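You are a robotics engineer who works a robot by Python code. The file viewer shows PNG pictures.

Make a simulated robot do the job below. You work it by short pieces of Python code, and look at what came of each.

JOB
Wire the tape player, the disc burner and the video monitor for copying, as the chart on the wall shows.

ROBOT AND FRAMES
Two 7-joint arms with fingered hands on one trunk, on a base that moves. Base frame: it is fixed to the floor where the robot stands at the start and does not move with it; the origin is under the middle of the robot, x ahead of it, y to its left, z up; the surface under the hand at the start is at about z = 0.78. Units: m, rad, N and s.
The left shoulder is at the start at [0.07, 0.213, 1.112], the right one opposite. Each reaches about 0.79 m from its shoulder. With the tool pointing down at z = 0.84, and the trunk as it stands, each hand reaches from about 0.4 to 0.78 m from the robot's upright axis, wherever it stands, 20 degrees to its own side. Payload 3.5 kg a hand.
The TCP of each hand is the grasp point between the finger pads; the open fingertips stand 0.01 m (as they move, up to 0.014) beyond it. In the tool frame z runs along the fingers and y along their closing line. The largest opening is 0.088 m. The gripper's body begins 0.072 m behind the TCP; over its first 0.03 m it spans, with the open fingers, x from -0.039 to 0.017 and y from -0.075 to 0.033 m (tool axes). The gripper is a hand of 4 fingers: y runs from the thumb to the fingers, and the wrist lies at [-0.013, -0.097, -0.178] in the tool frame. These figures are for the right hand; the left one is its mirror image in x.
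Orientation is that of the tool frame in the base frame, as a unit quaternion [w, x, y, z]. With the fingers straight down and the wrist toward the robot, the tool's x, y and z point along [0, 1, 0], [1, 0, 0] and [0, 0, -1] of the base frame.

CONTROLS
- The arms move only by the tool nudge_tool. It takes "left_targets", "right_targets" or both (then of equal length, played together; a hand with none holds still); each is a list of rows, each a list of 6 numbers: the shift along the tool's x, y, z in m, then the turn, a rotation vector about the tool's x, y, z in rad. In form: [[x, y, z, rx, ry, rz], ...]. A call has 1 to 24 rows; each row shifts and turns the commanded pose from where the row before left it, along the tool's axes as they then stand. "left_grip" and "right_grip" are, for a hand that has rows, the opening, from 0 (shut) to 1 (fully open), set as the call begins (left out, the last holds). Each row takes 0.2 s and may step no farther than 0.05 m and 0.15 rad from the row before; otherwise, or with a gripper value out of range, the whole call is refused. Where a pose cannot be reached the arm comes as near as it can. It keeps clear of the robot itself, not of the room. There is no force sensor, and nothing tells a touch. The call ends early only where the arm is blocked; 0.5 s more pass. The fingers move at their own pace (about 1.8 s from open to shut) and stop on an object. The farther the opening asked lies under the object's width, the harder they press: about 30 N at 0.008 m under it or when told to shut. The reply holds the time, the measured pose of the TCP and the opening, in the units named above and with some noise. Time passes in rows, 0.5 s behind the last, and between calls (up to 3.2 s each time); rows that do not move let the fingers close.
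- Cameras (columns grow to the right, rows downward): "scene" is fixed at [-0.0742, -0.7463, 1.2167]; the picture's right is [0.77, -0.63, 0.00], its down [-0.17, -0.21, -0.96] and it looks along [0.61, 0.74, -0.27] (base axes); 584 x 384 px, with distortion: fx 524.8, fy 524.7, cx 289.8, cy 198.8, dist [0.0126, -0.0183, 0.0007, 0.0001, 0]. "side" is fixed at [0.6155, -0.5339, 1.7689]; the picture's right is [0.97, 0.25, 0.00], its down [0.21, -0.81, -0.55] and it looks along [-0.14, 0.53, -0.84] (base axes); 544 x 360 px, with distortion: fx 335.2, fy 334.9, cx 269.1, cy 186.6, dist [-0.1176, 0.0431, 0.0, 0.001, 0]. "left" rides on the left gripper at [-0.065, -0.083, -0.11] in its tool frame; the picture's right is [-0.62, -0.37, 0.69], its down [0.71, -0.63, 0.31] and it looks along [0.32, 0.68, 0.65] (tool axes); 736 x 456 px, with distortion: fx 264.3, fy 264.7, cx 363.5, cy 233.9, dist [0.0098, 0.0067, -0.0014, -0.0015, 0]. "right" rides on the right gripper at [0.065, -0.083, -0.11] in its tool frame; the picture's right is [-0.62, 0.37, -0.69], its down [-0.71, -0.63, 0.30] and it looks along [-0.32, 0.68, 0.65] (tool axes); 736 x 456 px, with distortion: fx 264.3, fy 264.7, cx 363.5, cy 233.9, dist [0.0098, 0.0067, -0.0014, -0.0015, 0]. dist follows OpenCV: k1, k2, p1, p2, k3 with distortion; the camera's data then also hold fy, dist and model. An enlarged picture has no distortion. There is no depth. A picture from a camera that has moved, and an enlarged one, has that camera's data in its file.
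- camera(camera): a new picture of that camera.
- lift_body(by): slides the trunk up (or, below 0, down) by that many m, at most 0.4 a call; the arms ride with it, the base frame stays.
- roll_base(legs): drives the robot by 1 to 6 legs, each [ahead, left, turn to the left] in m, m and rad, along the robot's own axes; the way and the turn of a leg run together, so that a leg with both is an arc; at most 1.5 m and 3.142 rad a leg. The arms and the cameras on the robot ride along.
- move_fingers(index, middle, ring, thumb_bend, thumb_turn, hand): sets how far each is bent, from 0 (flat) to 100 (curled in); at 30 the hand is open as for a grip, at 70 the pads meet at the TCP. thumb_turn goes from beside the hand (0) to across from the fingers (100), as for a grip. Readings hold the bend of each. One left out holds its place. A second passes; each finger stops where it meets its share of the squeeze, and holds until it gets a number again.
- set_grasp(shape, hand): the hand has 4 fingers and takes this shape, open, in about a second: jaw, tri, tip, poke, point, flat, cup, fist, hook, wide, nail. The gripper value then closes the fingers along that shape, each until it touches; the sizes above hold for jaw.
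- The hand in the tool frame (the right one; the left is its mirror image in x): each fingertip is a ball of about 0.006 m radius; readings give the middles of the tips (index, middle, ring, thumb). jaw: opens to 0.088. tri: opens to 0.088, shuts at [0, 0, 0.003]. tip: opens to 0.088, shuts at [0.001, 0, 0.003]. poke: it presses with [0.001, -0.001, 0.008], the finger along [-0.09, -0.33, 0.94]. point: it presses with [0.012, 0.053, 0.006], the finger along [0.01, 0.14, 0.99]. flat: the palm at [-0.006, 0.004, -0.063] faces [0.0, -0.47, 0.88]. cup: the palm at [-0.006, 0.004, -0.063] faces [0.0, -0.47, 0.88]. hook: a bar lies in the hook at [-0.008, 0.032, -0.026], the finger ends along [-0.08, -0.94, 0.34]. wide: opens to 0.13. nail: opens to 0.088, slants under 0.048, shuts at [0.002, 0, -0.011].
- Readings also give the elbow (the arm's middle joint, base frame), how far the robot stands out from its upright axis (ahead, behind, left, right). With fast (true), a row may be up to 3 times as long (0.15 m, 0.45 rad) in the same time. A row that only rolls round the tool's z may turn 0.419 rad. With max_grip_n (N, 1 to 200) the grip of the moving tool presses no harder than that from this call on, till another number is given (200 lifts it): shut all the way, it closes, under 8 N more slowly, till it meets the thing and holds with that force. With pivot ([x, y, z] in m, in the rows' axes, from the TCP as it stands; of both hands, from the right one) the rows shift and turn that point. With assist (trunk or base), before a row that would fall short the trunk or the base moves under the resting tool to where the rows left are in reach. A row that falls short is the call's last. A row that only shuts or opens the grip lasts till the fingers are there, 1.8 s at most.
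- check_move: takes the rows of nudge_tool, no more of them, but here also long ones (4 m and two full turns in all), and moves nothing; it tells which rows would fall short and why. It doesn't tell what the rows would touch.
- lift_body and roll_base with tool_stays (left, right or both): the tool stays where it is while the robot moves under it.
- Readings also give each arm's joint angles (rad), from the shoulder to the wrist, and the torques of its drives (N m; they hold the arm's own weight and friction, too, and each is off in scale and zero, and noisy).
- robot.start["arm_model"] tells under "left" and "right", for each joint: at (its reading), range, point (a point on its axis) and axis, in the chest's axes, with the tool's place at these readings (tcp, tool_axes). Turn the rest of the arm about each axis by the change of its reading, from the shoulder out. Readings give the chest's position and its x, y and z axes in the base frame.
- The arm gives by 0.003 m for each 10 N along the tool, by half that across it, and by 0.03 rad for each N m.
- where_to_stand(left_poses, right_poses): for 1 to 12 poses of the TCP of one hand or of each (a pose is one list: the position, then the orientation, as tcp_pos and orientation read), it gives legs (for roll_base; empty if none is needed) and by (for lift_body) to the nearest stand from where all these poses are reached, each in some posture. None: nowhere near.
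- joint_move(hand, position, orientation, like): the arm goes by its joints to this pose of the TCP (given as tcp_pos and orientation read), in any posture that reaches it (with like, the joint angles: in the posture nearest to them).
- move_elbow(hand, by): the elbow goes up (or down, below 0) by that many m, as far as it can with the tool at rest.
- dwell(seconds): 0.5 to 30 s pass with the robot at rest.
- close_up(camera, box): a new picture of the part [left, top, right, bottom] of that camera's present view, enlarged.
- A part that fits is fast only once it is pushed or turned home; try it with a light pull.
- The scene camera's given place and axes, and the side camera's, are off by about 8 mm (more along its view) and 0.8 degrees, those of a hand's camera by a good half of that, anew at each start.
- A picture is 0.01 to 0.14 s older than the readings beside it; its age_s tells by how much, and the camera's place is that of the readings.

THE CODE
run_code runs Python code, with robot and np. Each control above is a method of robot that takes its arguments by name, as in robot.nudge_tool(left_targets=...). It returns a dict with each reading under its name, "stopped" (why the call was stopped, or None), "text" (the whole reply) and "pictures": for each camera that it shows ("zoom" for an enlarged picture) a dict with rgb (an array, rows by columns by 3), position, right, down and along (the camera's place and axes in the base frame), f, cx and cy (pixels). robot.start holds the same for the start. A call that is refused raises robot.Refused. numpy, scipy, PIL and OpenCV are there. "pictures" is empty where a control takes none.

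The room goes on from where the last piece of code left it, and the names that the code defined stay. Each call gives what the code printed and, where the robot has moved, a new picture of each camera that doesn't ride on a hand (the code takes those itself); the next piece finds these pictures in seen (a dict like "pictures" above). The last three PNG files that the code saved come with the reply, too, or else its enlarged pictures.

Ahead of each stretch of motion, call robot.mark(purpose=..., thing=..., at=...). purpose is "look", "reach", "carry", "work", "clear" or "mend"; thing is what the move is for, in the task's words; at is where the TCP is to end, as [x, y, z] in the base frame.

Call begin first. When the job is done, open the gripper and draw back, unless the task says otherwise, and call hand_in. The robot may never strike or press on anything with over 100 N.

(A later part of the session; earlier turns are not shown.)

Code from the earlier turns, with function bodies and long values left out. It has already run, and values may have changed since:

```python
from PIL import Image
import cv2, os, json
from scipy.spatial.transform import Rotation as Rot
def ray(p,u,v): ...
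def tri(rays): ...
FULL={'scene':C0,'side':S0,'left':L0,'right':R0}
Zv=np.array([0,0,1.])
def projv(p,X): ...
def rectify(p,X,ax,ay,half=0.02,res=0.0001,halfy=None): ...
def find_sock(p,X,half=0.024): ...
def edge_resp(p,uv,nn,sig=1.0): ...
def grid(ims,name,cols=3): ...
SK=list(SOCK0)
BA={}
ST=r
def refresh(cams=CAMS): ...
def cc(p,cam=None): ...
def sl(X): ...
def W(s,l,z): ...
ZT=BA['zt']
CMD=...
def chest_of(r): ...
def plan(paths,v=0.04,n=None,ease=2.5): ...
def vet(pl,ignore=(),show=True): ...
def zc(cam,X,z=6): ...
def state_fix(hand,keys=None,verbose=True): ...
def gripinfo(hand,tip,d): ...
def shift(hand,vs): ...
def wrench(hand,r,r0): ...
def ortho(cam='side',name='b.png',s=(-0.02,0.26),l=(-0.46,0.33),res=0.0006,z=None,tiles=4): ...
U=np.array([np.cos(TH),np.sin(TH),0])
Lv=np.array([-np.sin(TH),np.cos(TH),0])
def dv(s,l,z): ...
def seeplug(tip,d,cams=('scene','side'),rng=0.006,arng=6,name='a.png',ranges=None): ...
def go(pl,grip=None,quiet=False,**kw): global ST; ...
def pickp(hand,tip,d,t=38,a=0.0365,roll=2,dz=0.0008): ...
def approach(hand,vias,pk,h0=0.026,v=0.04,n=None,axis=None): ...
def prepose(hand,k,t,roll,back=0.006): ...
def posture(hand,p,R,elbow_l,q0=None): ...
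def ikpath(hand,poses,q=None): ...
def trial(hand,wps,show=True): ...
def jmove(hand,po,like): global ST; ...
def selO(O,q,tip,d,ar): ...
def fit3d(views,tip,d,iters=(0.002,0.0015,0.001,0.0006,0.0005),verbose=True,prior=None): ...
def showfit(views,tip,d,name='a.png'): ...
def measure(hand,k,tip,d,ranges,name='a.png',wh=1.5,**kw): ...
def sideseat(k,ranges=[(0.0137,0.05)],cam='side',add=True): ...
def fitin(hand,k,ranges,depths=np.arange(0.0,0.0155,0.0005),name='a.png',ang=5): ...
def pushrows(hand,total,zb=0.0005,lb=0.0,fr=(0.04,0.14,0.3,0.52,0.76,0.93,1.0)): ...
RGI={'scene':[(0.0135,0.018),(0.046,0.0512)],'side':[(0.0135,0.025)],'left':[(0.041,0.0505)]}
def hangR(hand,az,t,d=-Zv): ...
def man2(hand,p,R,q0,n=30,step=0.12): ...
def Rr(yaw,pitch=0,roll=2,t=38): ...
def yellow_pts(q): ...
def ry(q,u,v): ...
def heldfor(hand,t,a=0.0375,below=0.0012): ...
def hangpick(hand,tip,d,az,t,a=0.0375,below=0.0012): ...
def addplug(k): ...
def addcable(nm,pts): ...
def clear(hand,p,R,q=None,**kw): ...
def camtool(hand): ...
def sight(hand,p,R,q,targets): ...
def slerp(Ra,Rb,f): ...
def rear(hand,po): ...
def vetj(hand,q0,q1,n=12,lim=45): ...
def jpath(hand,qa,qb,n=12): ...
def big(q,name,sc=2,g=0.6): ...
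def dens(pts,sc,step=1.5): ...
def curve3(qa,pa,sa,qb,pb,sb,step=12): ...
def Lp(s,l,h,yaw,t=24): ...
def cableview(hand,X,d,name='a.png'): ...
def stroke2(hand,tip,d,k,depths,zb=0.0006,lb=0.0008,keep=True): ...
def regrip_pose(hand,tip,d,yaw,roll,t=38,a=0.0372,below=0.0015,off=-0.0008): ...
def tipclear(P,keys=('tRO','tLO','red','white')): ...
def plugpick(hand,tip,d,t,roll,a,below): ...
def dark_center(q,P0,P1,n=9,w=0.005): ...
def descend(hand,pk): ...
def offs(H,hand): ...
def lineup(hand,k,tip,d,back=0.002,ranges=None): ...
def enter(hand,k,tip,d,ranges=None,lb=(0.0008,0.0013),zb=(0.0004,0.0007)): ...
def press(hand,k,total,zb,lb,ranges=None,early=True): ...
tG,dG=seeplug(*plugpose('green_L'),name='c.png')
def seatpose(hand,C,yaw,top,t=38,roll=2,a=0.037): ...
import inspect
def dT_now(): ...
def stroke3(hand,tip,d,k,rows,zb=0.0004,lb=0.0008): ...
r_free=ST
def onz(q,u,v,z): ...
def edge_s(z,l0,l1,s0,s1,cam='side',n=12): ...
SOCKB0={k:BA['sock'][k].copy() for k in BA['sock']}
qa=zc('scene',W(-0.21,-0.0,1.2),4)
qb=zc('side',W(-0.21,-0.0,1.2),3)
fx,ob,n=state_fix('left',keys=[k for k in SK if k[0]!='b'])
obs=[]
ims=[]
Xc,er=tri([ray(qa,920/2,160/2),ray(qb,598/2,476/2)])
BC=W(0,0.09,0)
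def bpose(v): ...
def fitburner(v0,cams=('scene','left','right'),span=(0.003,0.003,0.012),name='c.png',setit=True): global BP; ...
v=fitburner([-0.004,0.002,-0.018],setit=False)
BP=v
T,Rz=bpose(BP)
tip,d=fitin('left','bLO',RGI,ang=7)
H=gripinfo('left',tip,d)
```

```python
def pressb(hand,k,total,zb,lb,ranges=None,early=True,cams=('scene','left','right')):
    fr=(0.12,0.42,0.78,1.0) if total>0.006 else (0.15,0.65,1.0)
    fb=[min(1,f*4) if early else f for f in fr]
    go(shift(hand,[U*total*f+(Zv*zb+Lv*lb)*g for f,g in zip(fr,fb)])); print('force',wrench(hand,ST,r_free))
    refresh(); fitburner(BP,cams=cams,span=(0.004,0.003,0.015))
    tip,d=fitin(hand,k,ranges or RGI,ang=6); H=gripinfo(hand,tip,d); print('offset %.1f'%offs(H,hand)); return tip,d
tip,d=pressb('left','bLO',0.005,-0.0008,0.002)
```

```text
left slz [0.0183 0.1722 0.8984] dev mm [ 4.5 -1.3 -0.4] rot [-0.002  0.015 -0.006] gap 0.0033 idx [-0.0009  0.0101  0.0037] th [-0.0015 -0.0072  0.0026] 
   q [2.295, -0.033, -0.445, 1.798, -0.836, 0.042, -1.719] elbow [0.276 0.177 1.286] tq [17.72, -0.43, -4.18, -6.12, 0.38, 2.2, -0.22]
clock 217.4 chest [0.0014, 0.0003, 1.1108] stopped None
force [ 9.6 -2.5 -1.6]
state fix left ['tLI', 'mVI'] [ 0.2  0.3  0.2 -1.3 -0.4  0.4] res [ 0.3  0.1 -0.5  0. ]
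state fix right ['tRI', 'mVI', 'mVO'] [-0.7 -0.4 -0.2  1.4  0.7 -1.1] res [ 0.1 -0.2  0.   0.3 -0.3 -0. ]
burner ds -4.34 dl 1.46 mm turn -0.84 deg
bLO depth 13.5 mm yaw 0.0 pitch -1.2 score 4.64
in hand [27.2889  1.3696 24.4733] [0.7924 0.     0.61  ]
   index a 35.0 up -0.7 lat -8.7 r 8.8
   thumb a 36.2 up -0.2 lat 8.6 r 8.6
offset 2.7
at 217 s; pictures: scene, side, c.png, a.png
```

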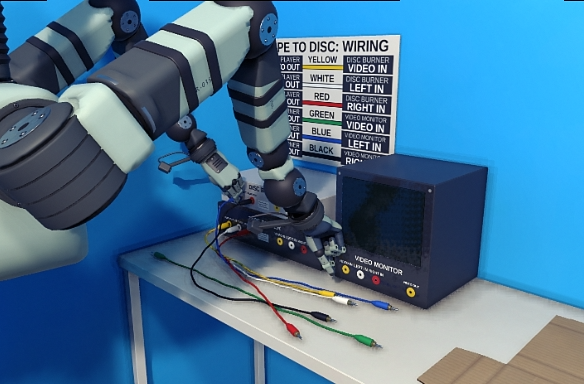

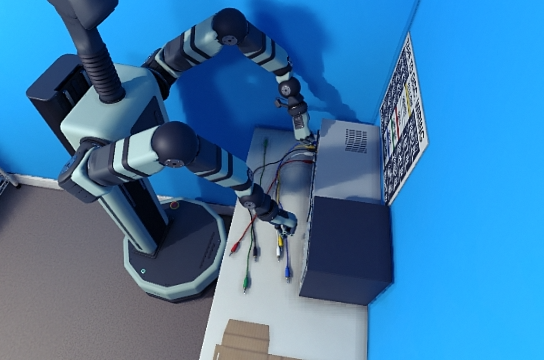

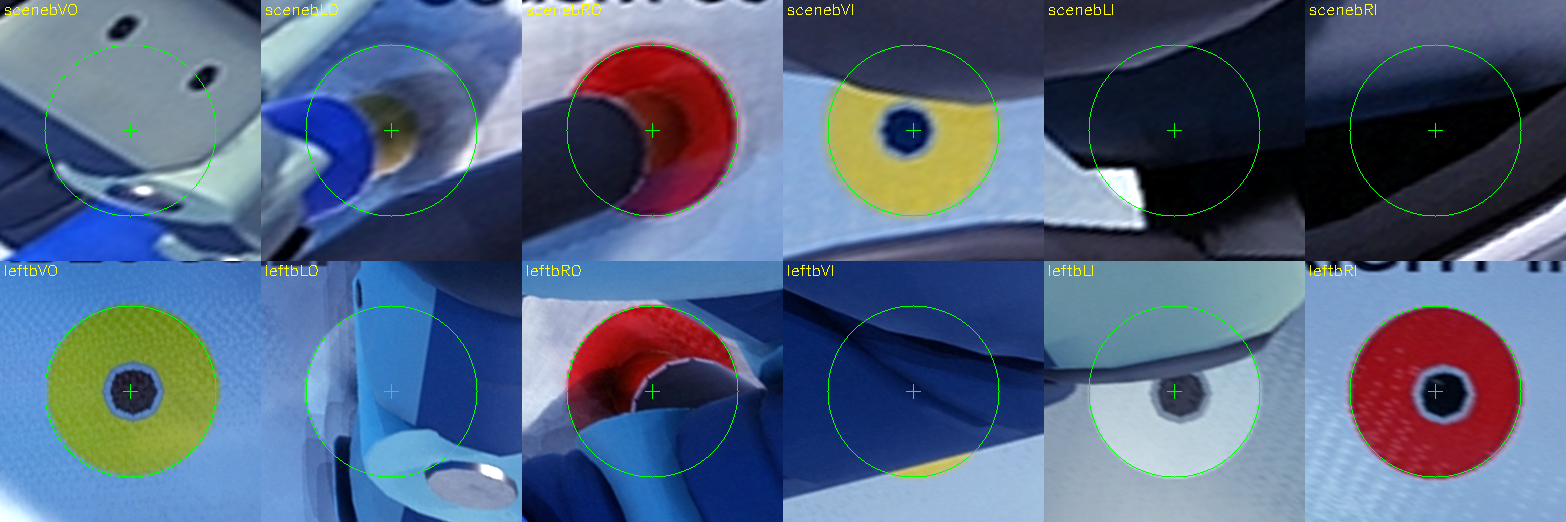

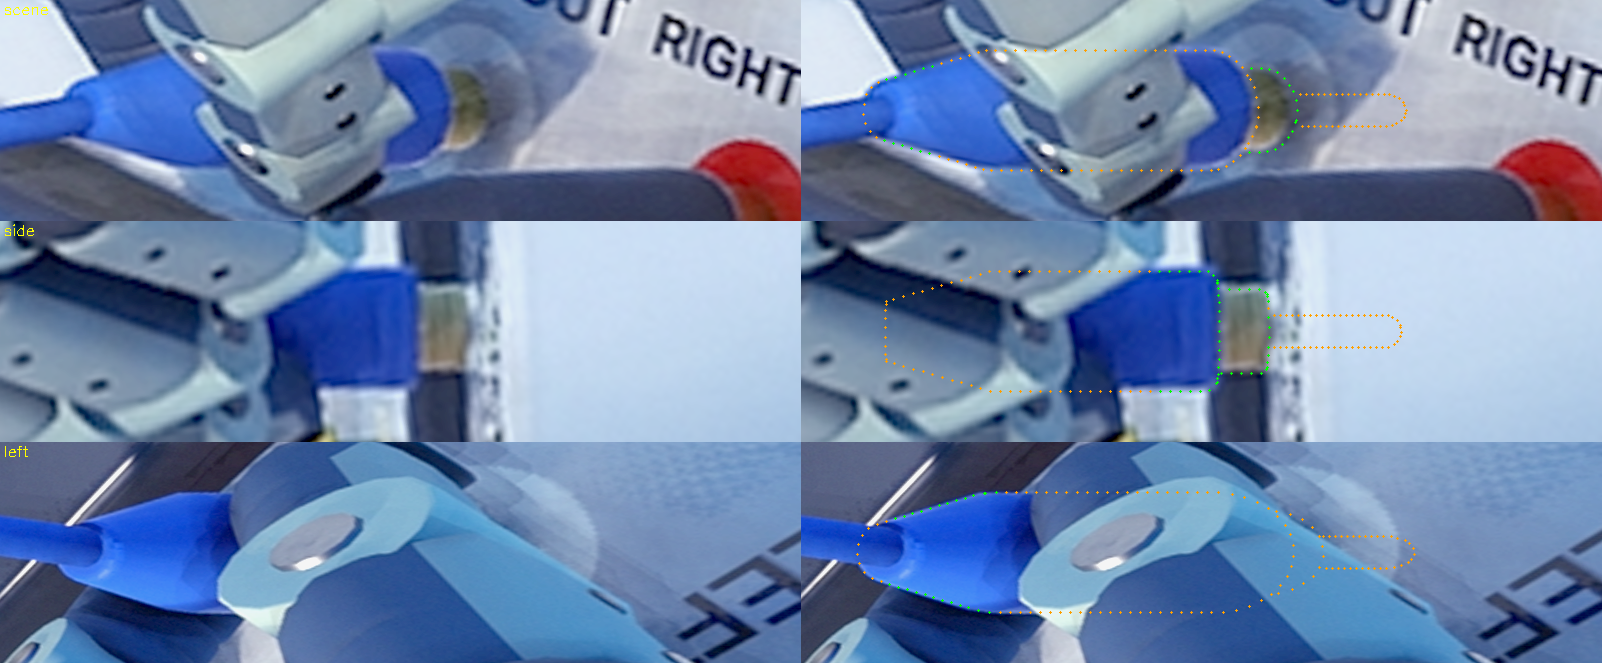

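```python
r1=sideseat('bRO'); r2=sideseat('bLO',[(0.0137,0.028)]); r3=sideseat('bRO',cam='scene'); r4=sideseat('tRO'); r5=sideseat('tLO')
o=ortho('side',None,s=(-0.02,0.05),l=(0.10,0.22),res=0.0001,z=ZT+0.114,tiles=1); Image.fromarray(o).save('a.png')
```

```text
bRO side axial 0.45 lateral -0.45 mm, angle 1.0, score 4.75
bLO side axial -0.05 lateral -0.45 mm, angle -0.4, score 5.13
bRO scene axial 0.20 lateral -0.20 mm, angle -0.2, score 4.13
tRO side axial 0.20 lateral -0.05 mm, angle -0.2, score 4.80
tLO side axial -0.10 lateral -0.25 mm, angle -0.8, score 3.90
at 217 s; pictures: a.png
```

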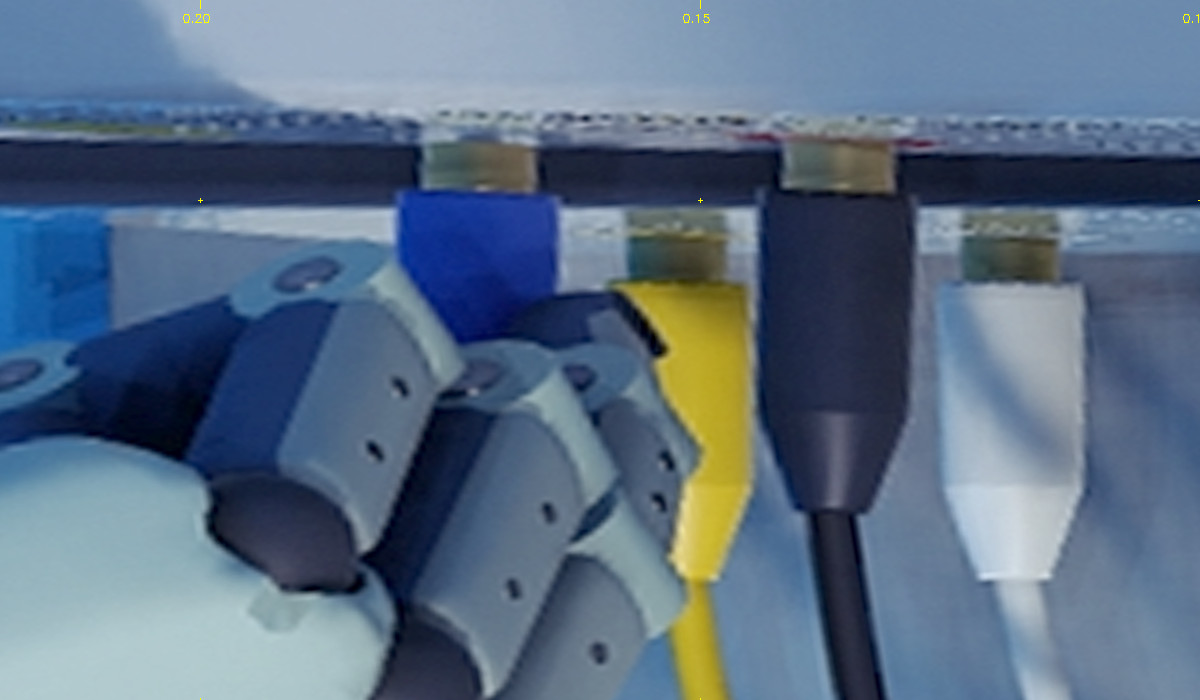

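```python
tip,d=pressb('left','bLO',0.003,-0.0004,0.0003)
r1=sideseat('bRO'); r2=sideseat('bLO',[(0.0137,0.028)])
o=ortho('side',None,s=(-0.02,0.05),l=(0.10,0.22),res=0.0001,z=ZT+0.114,tiles=1); Image.fromarray(o).save('b.png')
```

```text
left slz [0.0161 0.1712 0.8975] dev mm [ 5.3 -2.7 -0.9] rot [-0.002  0.015 -0.005] gap 0.0033 idx [-0.0009  0.0101  0.0037] th [-0.0013 -0.0071  0.0018] 
   q [2.293, -0.031, -0.443, 1.792, -0.834, 0.042, -1.717] elbow [0.273 0.182 1.292] tq [17.48, -0.43, -4.23, -6.47, 0.3, 2.29, -0.26]
clock 218.1 chest [0.0015, 0.0003, 1.1108] stopped None
force [10.3 -2.1 -1.6]
state fix left ['tLI', 'mVI'] [-0.4 -0.2 -0.1 -0.1  0.4 -0.9] res [-0.  -0.1  0.  -0. ]
state fix right ['tRI', 'mVI', 'mVO'] [-0.  -0.4 -1.5 -0.8  0.8 -0.2] res [-0.1  0.2 -0.1 -0.1  0.1  0. ]
burner ds -4.26 dl 1.52 mm turn -0.78 deg
bLO depth 14.6 mm yaw -0.2 pitch -0.5 score 4.75
in hand [27.6841  1.3231 23.9345] [0.8004 0.0017 0.5995]
   index a 35.0 up -0.9 lat -8.8 r 8.9
   thumb a 36.5 up 0.3 lat 8.4 r 8.4
offset 2.6
bRO side axial 0.70 lateral -0.35 mm, angle 1.2, score 4.71
bLO side axial 0.80 lateral -0.50 mm, angle -1.2, score 5.02
at 218 s; pictures: scene, side, c.png, a.png, b.png
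```

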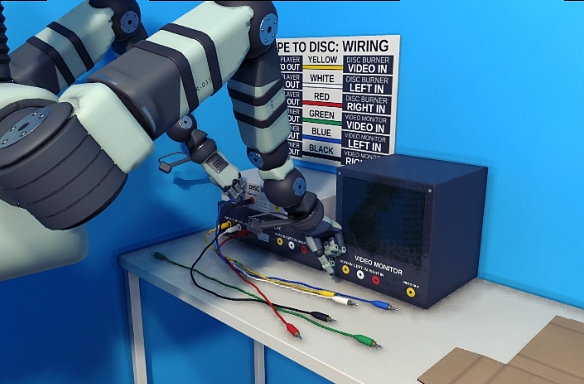

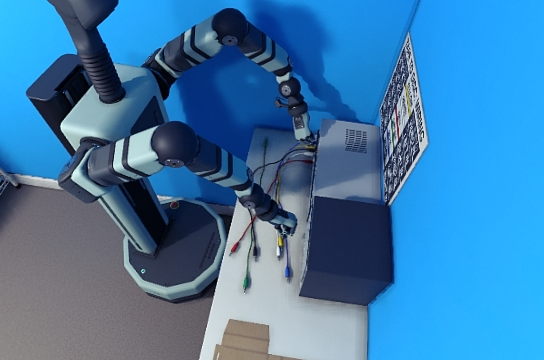

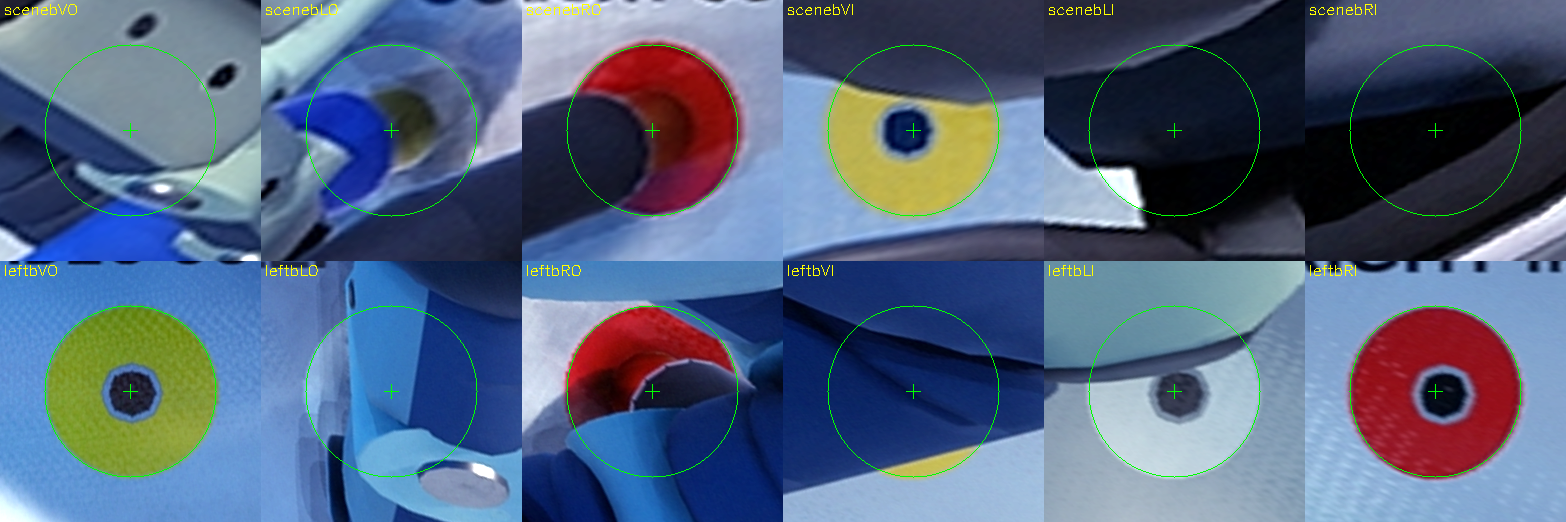

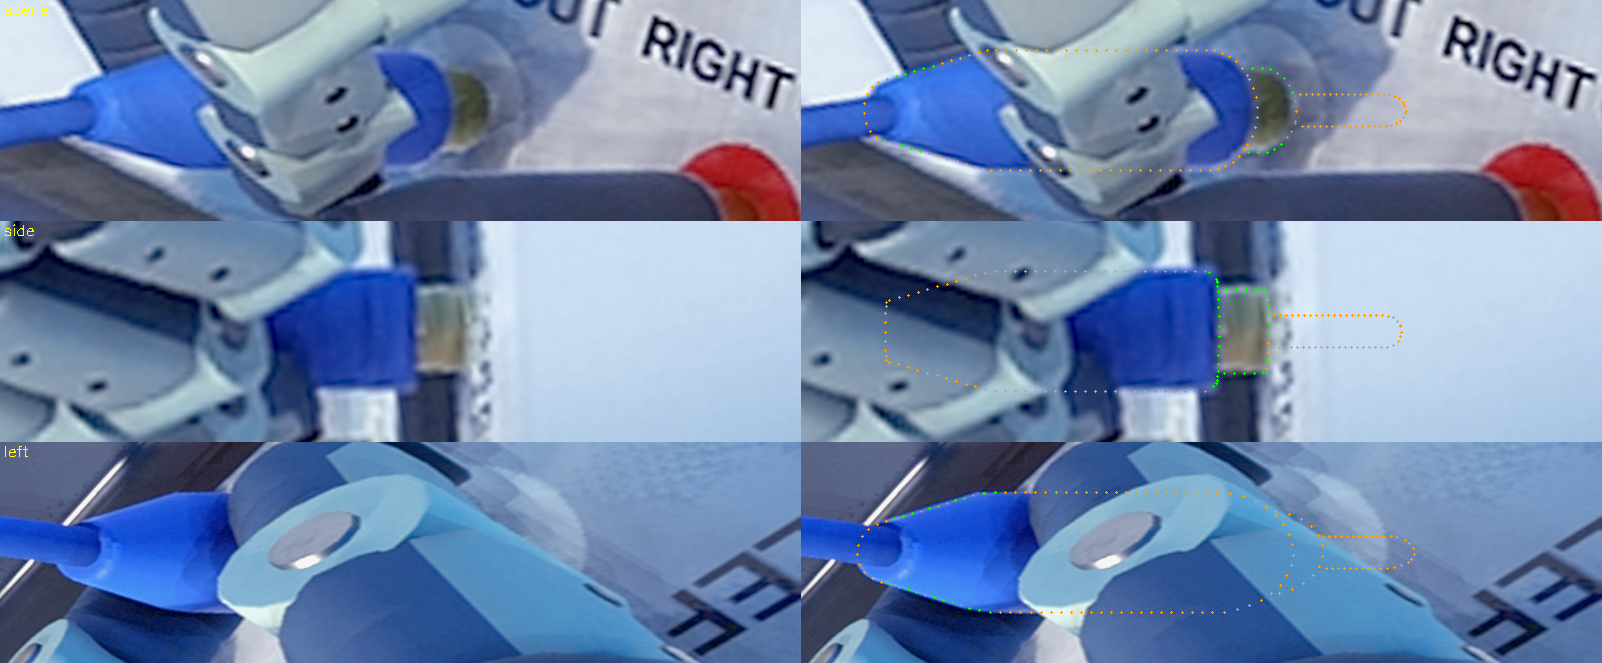

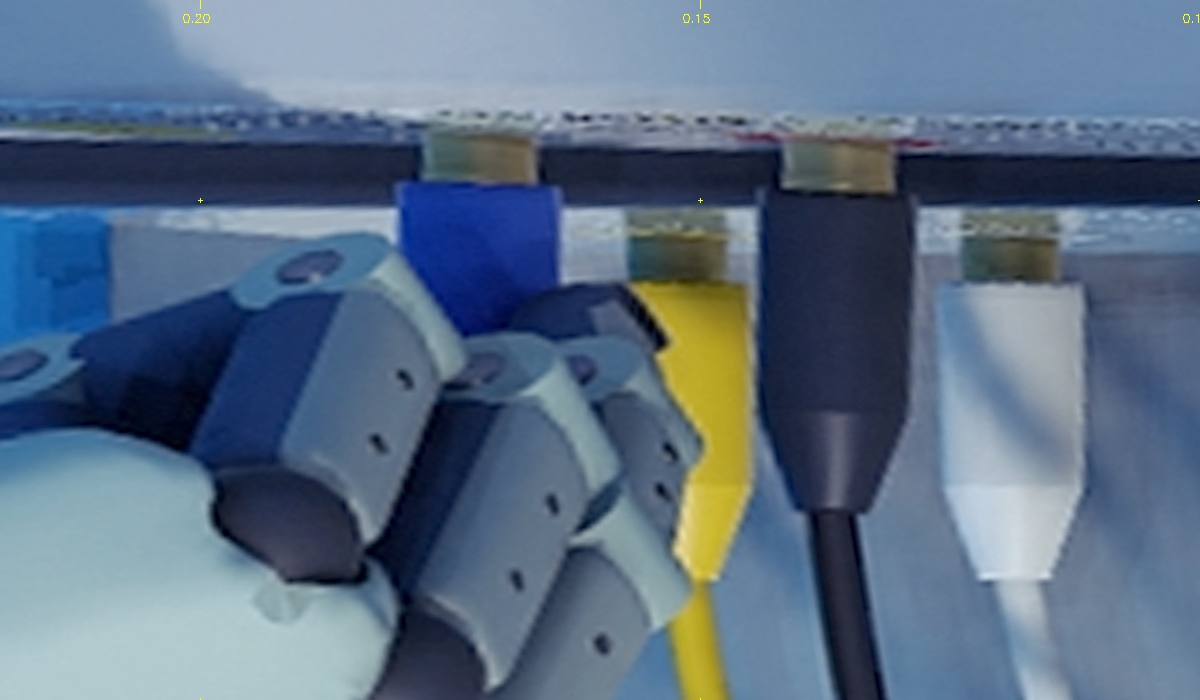

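```python
go(pushrows('left',-0.0095,-0.0006,-0.0015,fr=(.45,.85,1))); print('force',wrench('left',ST,r_free))
refresh(); fitburner(BP,span=(0.002,0.002,0.008)); tip,d=fitin('left','bLO',RGI); r1=sideseat('bRO'); r2=sideseat('bLO',[(0.0137,0.028)])
ortho('side','b.png')
```

```text
left slz [0.0186 0.1735 0.8985] dev mm [-1.6  1.1  0.7] rot [ 0.001  0.005 -0.001] gap 0.003 idx [-0.0021  0.0096  0.0039] th [ 0.0011 -0.0085  0.0026] 
   q [2.304, -0.038, -0.445, 1.826, -0.834, 0.068, -1.735] elbow [0.276 0.178 1.292] tq [15.0, -2.03, -2.64, -1.14, -0.75, 0.02, 0.08]
clock 219.2 chest [0.0047, 0.0017, 1.1122] stopped None
force [-2.8 -0.4 -1. ]
state fix left ['tLI', 'mVI'] [ 0.1 -0.   0.6 -0.5 -0.5 -1. ] res [-0.2  0.4  0.  -0.4]
state fix right ['tRI', 'mVI', 'mVO'] [-0.4 -0.4 -0.1 -0.7  0.2 -0.3] res [-0.  -0.  -0.2  0.1  0.1  0. ]
burner ds -4.14 dl 1.64 mm turn -0.76 deg
bLO depth 15.0 mm yaw -2.0 pitch -0.5 score 4.71
bRO side axial 0.80 lateral -0.25 mm, angle 1.2, score 4.73
bLO side axial 1.05 lateral -0.35 mm, angle 0.8, score 5.12
at 219 s; pictures: scene, side, c.png, a.png, b.png
```

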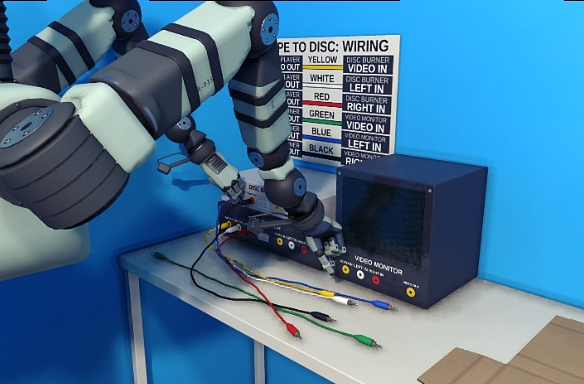

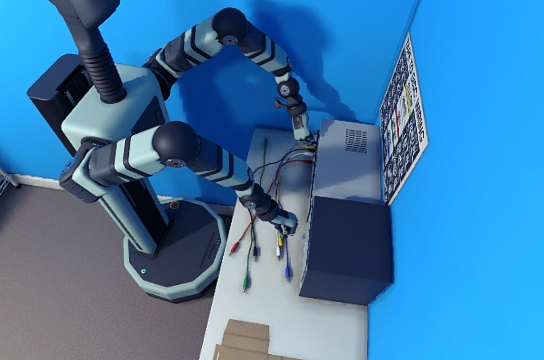

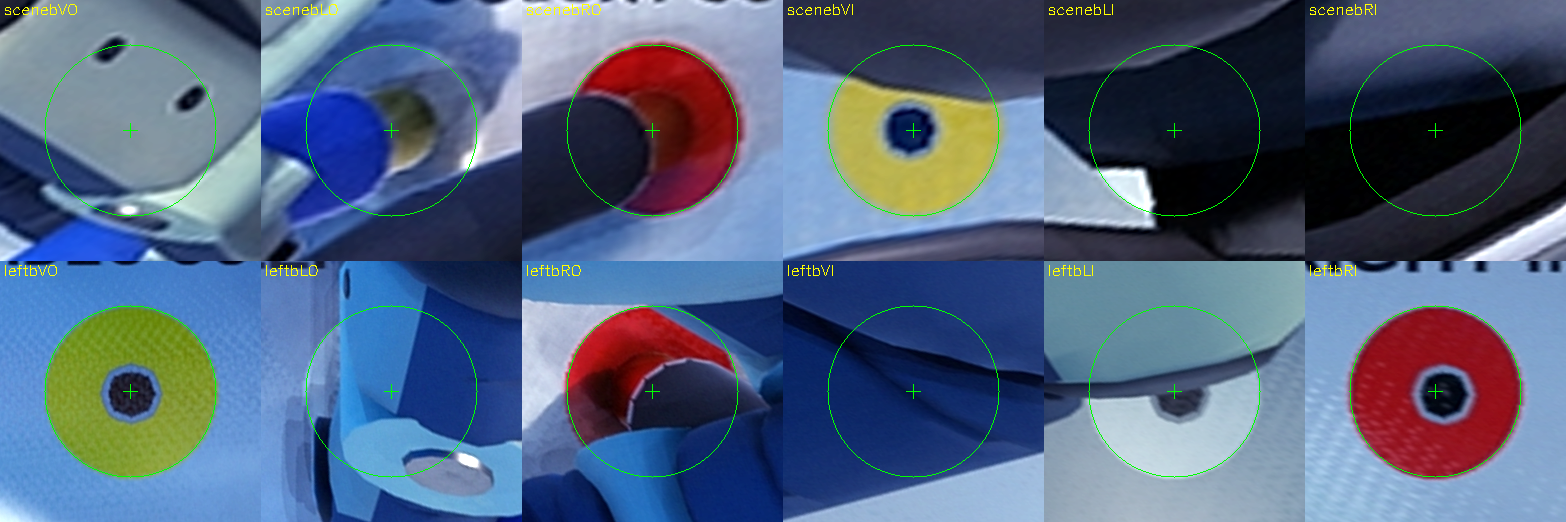

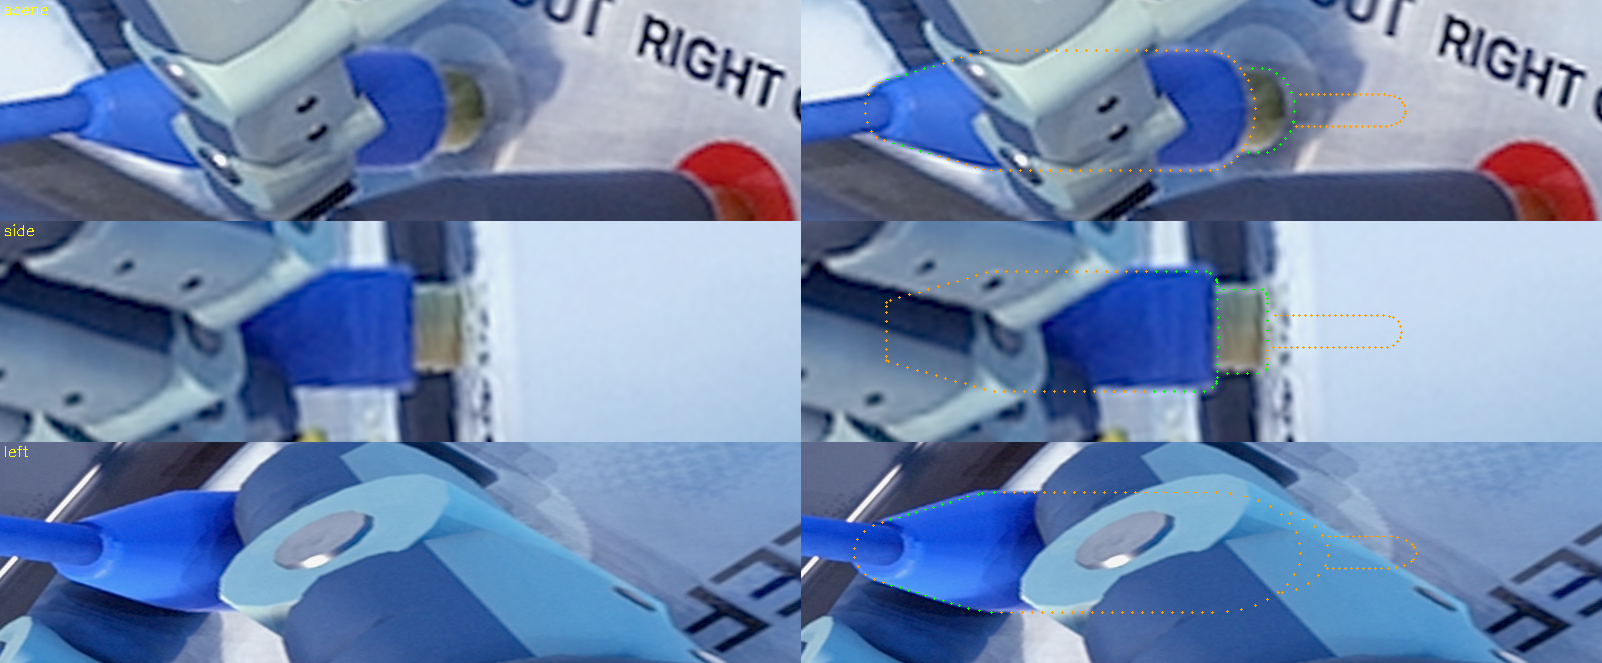

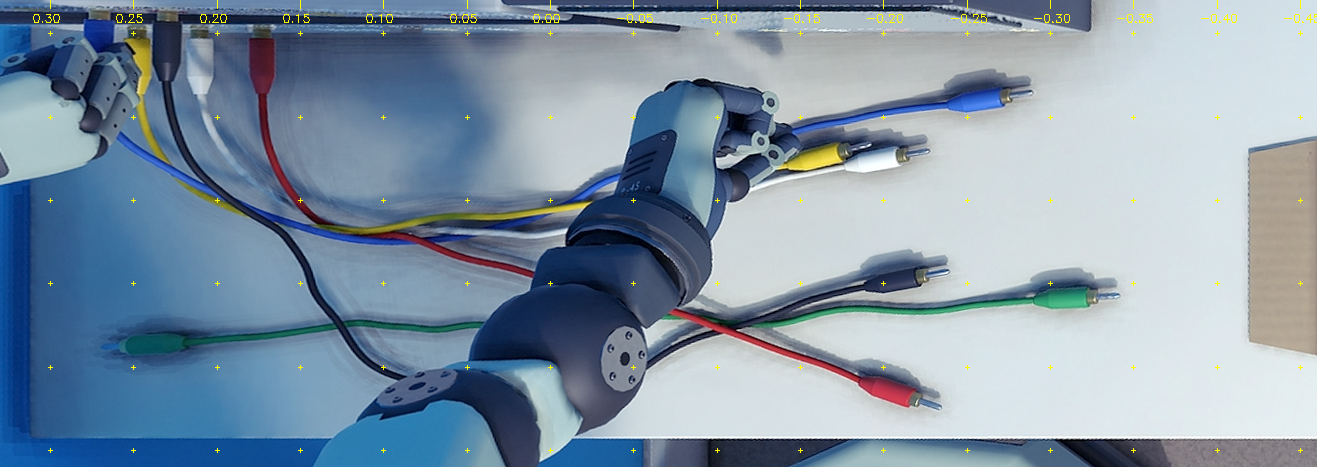

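```python
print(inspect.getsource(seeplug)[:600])
tG,dG=seeplug(tG,dG,cams=('side','scene'),name='c.png')
qa=zc('scene',W(0.09,0.12,0.84),4); qb=zc('side',W(0.09,0.12,0.84),5)
big(qa,'a.png',2,0.7); big(qb,'b.png',2,0.7)
```

```text
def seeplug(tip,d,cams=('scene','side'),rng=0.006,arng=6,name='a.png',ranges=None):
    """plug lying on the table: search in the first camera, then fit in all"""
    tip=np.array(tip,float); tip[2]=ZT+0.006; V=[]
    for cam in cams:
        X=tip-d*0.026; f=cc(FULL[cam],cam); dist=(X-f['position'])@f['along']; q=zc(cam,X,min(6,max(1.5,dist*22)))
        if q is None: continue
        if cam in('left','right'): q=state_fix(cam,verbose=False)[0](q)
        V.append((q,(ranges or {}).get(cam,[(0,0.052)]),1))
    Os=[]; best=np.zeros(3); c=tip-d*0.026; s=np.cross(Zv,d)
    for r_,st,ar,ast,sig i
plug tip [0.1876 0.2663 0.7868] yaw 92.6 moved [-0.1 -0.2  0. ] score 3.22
at 219 s; pictures: c.png, a.png, b.png
```

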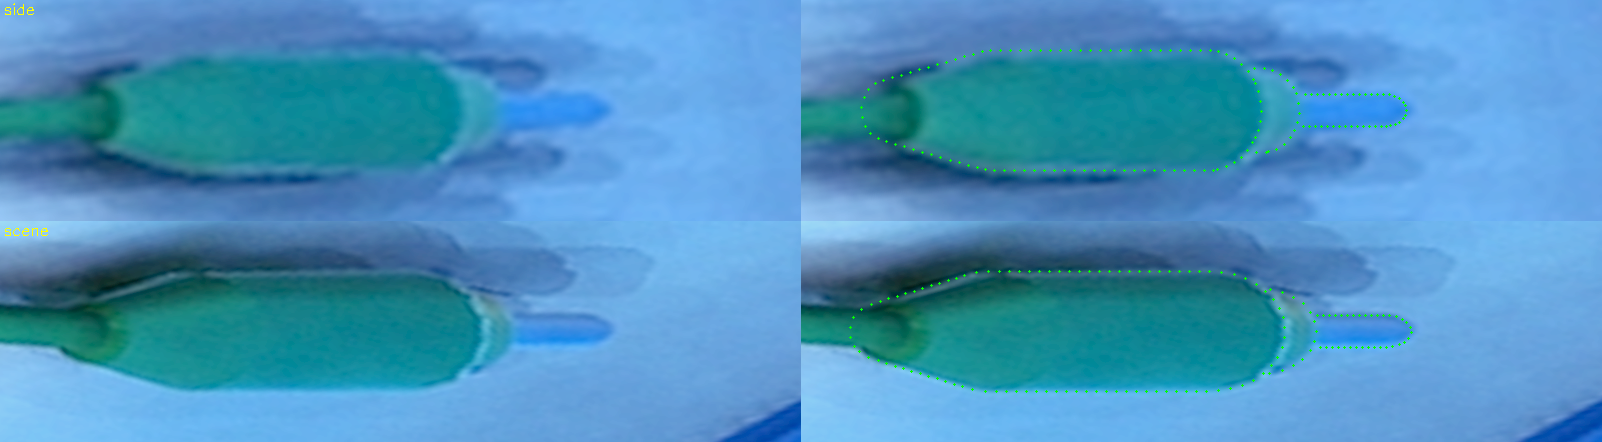

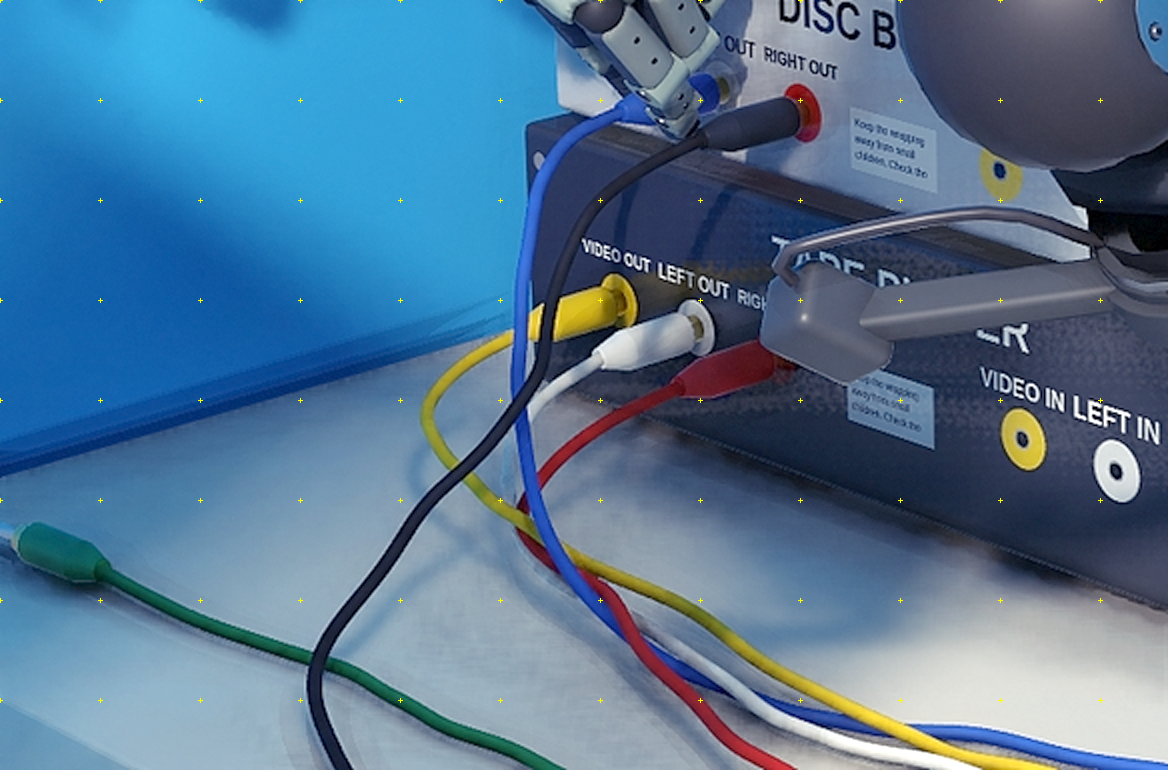

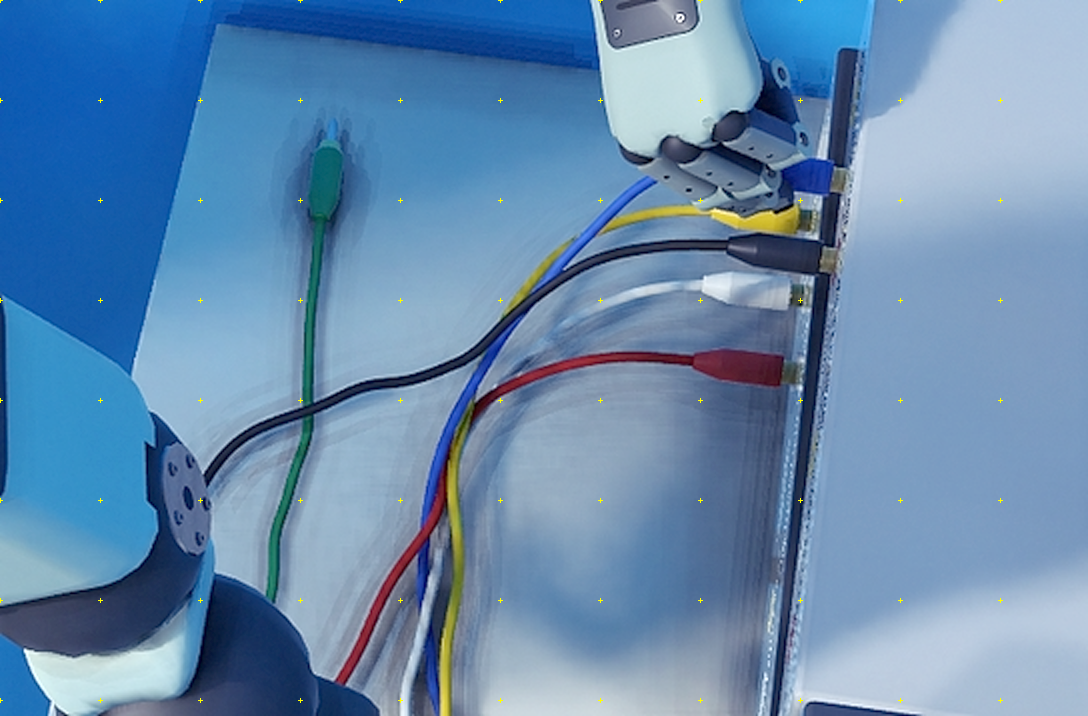

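```python
cb=curve3(qa,[(560,150),(535,200),(520,300),(518,400),(530,490),(565,570),(615,625)],2,qb,[(680,165),(650,183),(600,222),(550,275),(500,340),(460,410),(432,480),(422,560),(428,640)],2,step=20); print(cb.round(3))
ck=curve3(qa,[(695,143),(640,170),(590,215),(555,290),(540,370),(500,430),(430,500),(385,565),(335,625),(315,680)],2,qb,[(728,245),(660,246),(600,258),(550,287),(505,325),(470,357),(420,377),(370,386),(310,408),(250,432),(210,470)],2,step=25); print(ck.round(3))
```

```text
[[0.055 0.171 0.108 0.   ]
 [0.06  0.174 0.098 0.   ]
 [0.073 0.163 0.092 0.   ]
 [0.082 0.155 0.085 0.   ]
 [0.09  0.146 0.077 0.   ]
 [0.097 0.138 0.069 0.   ]
 [0.104 0.131 0.061 0.   ]
 [0.109 0.124 0.052 0.   ]
 [0.114 0.117 0.044 0.   ]
 [0.118 0.108 0.036 0.   ]
 [0.122 0.097 0.029 0.   ]
 [0.123 0.087 0.023 0.   ]
 [0.124 0.076 0.017 0.   ]]
[[ 0.032  0.138  0.112  0.   ]
 [ 0.101  0.075  0.133  0.   ]
 [ 0.166  0.01   0.153  0.   ]
 [ 0.084  0.127  0.1    0.   ]
 [ 0.063  0.164  0.073  0.   ]
 [ 0.138  0.072  0.098  0.   ]
 [ 0.037  0.209  0.027  0.   ]
 [ 0.124  0.108  0.061  0.   ]
 [ 0.136  0.108  0.054  0.   ]
 [ 0.105  0.168  0.02   0.   ]
 [ 0.056  0.252 -0.028  0.   ]
 [ 0.16   0.119  0.025  0.   ]
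 [ 0.067  0.271 -0.056  0.   ]
 [ 0.177  0.122  0.007  0.   ]]
at 219 s; pictures: none, as the robot has not moved
```

```python
addplug('bLO')
addcable('black',[(0.033,0.136,.113),(0.06,0.135,.11),(0.084,0.127,.1),(0.107,0.115,.08),(0.124,0.108,.061),(0.136,0.108,.052),(0.16,0.119,.025),(0.177,0.122,.007),(0.2,0.105,.003),(0.21,0.085,.002)])
addcable('blue',[(0.033,0.172,.113),(0.055,0.171,.108),(0.073,0.163,.092),(0.09,0.146,.077),(0.104,0.131,.061),(0.114,0.117,.044),(0.122,0.097,.029),(0.124,0.076,.017),(0.124,0.04,.004)])
addcable('yellow',[(0.038,0.216,.04),(0.07,0.205,.036),(0.1,0.17,.025),(0.115,0.12,.018),(0.113,0.07,.014),(0.106,0.0,.006)])
pk=pickp('left',tG,dG,t=40,roll=2,dz=0.0003)
p0,R0=CMD['left']; ch=chest_of(ST)
ret=plan({'left':[(p0+dv(0.004,0.002,0.014),R0),(p0+dv(0.04,0.01,0.04),R0)]},v=0.025); vet(ret)
qr=ikpath('left',ret['left'])
for h,el in ((0.03,0.10),(0.045,0.10),(0.045,0.15),(0.06,0.12)):
    over=(pk[0]+dv(-0.002,-0.004,h),pk[1]); q1=posture('left',*over,el,q0=np.array([2.0,-0.23,0.26,2.39,1.12,0.71,0.56])); vetj('left',qr,q1)
```

```text
left 4 rows; ikerr 0.0001 q [ 2.47 -0.07 -0.5   2.02 -0.88  0.04 -1.81] {'tape': (29, 0, 0), 'burner': (10, 9, 0), 'wallL': (3, 22, 3), 'bRO': (7, 2, 0), 'black': (10, 2, 0), 'bLO': (1, 0, 0), 'blue': (12, 0, 0)} | ['every row is in reach']
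q1 [ 2.08 -0.24  0.37  2.27  1.12  0.32  0.57] {'wallL': (3, 22, 0.0), 'table': (3, 0, 0.67), 'white': (36, 3, 0.33), 'yellow': (21, 3, 0.42), 'bRO': (39, 9, 0.17), 'black': (21, 3, 0.17), 'bLO': (28, 9, 0.17), 'blue': (7, 0, 0.08)}
[[  0.06    0.182   0.938   0.021   0.183   0.937   3.57 ]
 [  0.091   0.197   0.874   0.055   0.213   0.865  -7.83 ]
 [  0.126   0.213   0.83    0.099   0.24    0.82  -10.49 ]
 [  0.158   0.227   0.806   0.141   0.262   0.798  -5.89 ]
 [  0.18    0.237   0.797   0.172   0.276   0.795   1.292]
 [  0.188   0.237   0.803   0.187   0.277   0.804   6.3  ]
 [  0.184   0.224   0.819   0.186   0.264   0.82    6.098]]
q1 [ 2.14 -0.22  0.39  2.3   1.12  0.3   0.55] {'wallL': (3, 22, 0.0), 'table': (12, 0, 0.67), 'white': (40, 0, 0.25), 'yellow': (25, 3, 0.42), 'bRO': (40, 9, 0.17), 'black': (20, 3, 0.17), 'bLO': (29, 9, 0.17), 'blue': (7, 0, 0.08)}
[[  0.06    0.182   0.938   0.021   0.183   0.937   3.57 ]
 [  0.091   0.196   0.876   0.056   0.211   0.868  -7.866]
 [  0.127   0.21    0.835   0.1     0.237   0.824 -10.81 ]
 [  0.16    0.224   0.812   0.142   0.259   0.805  -6.458]
 [  0.181   0.234   0.807   0.173   0.272   0.804   0.714]
 [  0.189   0.235   0.815   0.188   0.275   0.816   5.951]
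 [  0.184   0.224   0.834   0.186   0.264   0.835   6.097]]
q1 [ 2.05 -0.04  0.54  2.29  1.36  0.34  0.52] {'wallL': (3, 22, 0.0), 'table': (-1, 0, 0.58), 'white': (35, 3, 0.33), 'yellow': (20, 0, 0.25), 'bRO': (41, 9, 0.08), 'black': (24, 3, 0.08), 'bLO': (29, 9, 0.17), 'blue': (5, 9, 0.17)}
[[  0.06    0.182   0.938   0.021   0.183   0.937   3.57 ]
 [  0.094   0.199   0.867   0.058   0.215   0.858  -8.404]
 [  0.133   0.215   0.821   0.107   0.242   0.81  -11.248]
 [  0.168   0.229   0.798   0.152   0.264   0.791  -6.4  ]
 [  0.19    0.237   0.795   0.182   0.276   0.793   1.166]
 [  0.195   0.238   0.808   0.194   0.277   0.809   6.412]
 [  0.184   0.224   0.834   0.186   0.264   0.835   6.104]]
q1 [ 2.17 -0.15  0.46  2.32  1.19  0.29  0.52] {'wallL': (3, 22, 0.0), 'table': (16, 0, 0.58), 'white': (40, 0, 0.25), 'yellow': (28, 0, 0.25), 'bRO': (40, 9, 0.17), 'black': (21, 3, 0.17), 'bLO': (30, 0, 0.08), 'blue': (8, 0, 0.08)}
[[  0.06    0.182   0.938   0.021   0.183   0.937   3.57 ]
 [  0.093   0.195   0.876   0.057   0.21    0.867  -8.073]
 [  0.13    0.209   0.835   0.103   0.236   0.825 -11.274]
 [  0.164   0.222   0.815   0.146   0.257   0.807  -7.012]
 [  0.185   0.232   0.812   0.177   0.271   0.809   0.285]
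 [  0.192   0.234   0.824   0.19    0.274   0.825   5.767]
 [  0.184   0.224   0.849   0.186   0.264   0.85    6.106]]
at 219 s; pictures: scene, side
```

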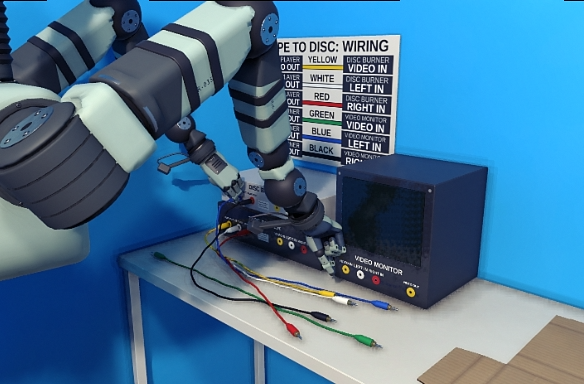

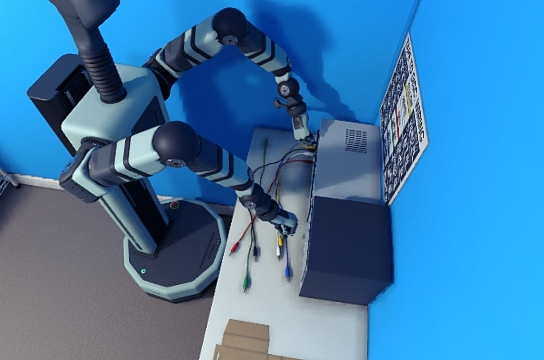

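```python
over=(pk[0]+dv(-0.002,-0.002,0.052),pk[1])
for dl,f,ds,dz in ((0.004,0.10,0.05,0.04),(0.012,0.16,0.06,0.04),(0.02,0.22,0.07,0.035)):
    ret=plan({'left':[(p0+dv(0.004,0.001,0.014),R0),(p0+dv(ds,dl,dz),slerp(R0,pk[1],f))]},v=0.028); vet(ret)
    qr=ikpath('left',ret['left']); q1=posture('left',*over,0.10,q0=np.array([2.0,-0.23,0.26,2.39,1.12,0.71,0.56])); vetj('left',qr,q1)
```

```text
left 5 rows; ikerr 0.0001 q [ 2.51 -0.14 -0.46  2.13 -0.79  0.18 -1.66] {'tape': (28, 0, 0), 'burner': (10, 9, 0), 'wallL': (13, 22, 0), 'bRO': (5, 2, 0), 'black': (9, 2, 0), 'bLO': (2, 0, 0), 'blue': (12, 0, 0)} | ['every row is in reach']
q1 [ 2.18 -0.23  0.38  2.32  1.08  0.29  0.54] {'wallL': (29, 22, 0.0), 'table': (25, 0, 0.58), 'yellow': (35, 3, 0.42), 'black': (22, 3, 0.17), 'bLO': (39, 0, 0.08), 'blue': (15, 0, 0.08)}
[[ 0.07   0.176  0.938  0.031  0.184  0.938  4.668]
 [ 0.102  0.192  0.882  0.068  0.211  0.875 -4.925]
 [ 0.135  0.208  0.844  0.109  0.237  0.836 -7.332]
 [ 0.163  0.222  0.824  0.146  0.258  0.818 -3.951]
 [ 0.182  0.232  0.818  0.173  0.271  0.817  1.726]
 [ 0.188  0.235  0.825  0.186  0.274  0.826  5.971]
 [ 0.184  0.226  0.841  0.186  0.266  0.842  6.098]]
left 6 rows; ikerr 0.0001 q [ 2.54 -0.17 -0.46  2.2  -0.76  0.26 -1.6 ] {'tape': (28, 0, 0), 'burner': (10, 9, 0), 'wallL': (12, 22, 1), 'bRO': (6, 2, 0), 'black': (9, 2, 0), 'bLO': (2, 0, 0), 'blue': (12, 0, 0)} | ['every row is in reach']
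q1 [ 2.18 -0.23  0.38  2.32  1.08  0.29  0.54] {'wallL': (33, 22, 0.0), 'table': (28, 0, 0.67), 'yellow': (43, 3, 0.42), 'black': (32, 3, 0.17), 'blue': (24, 0, 0.08)}
[[ 0.08   0.184  0.938  0.042  0.196  0.938  5.259]
 [ 0.111  0.199  0.884  0.078  0.221  0.878 -3.566]
 [ 0.142  0.215  0.848  0.117  0.244  0.841 -5.698]
 [ 0.168  0.227  0.828  0.151  0.263  0.823 -2.636]
 [ 0.183  0.235  0.822  0.174  0.274  0.821  2.446]
 [ 0.189  0.236  0.827  0.186  0.276  0.828  6.186]
 [ 0.184  0.226  0.841  0.186  0.266  0.842  6.098]]
left 7 rows; ikerr 0.0001 q [ 2.54 -0.19 -0.45  2.26 -0.71  0.35 -1.54] {'tape': (28, 0, 0), 'burner': (10, 9, 0), 'wallL': (12, 22, 1), 'bRO': (6, 2, 0), 'black': (9, 2, 0), 'bLO': (2, 0, 0), 'blue': (12, 0, 0)} | ['every row is in reach']
q1 [ 2.18 -0.23  0.38  2.32  1.08  0.29  0.54] {'wallL': (39, 22, 0.0), 'table': (30, 0, 0.67), 'black': (41, 3, 0.08), 'blue': (32, 0, 0.08)}
[[ 0.09   0.192  0.933  0.053  0.207  0.934  5.793]
 [ 0.121  0.206  0.882  0.089  0.23   0.877 -2.232]
 [ 0.149  0.22   0.848  0.125  0.251  0.842 -4.17 ]
 [ 0.172  0.231  0.83   0.155  0.267  0.826 -1.484]
 [ 0.185  0.238  0.824  0.176  0.276  0.823  3.009]
 [ 0.189  0.237  0.828  0.187  0.276  0.829  6.307]
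 [ 0.184  0.226  0.841  0.186  0.266  0.842  6.098]]
at 219 s; pictures: scene, side
```

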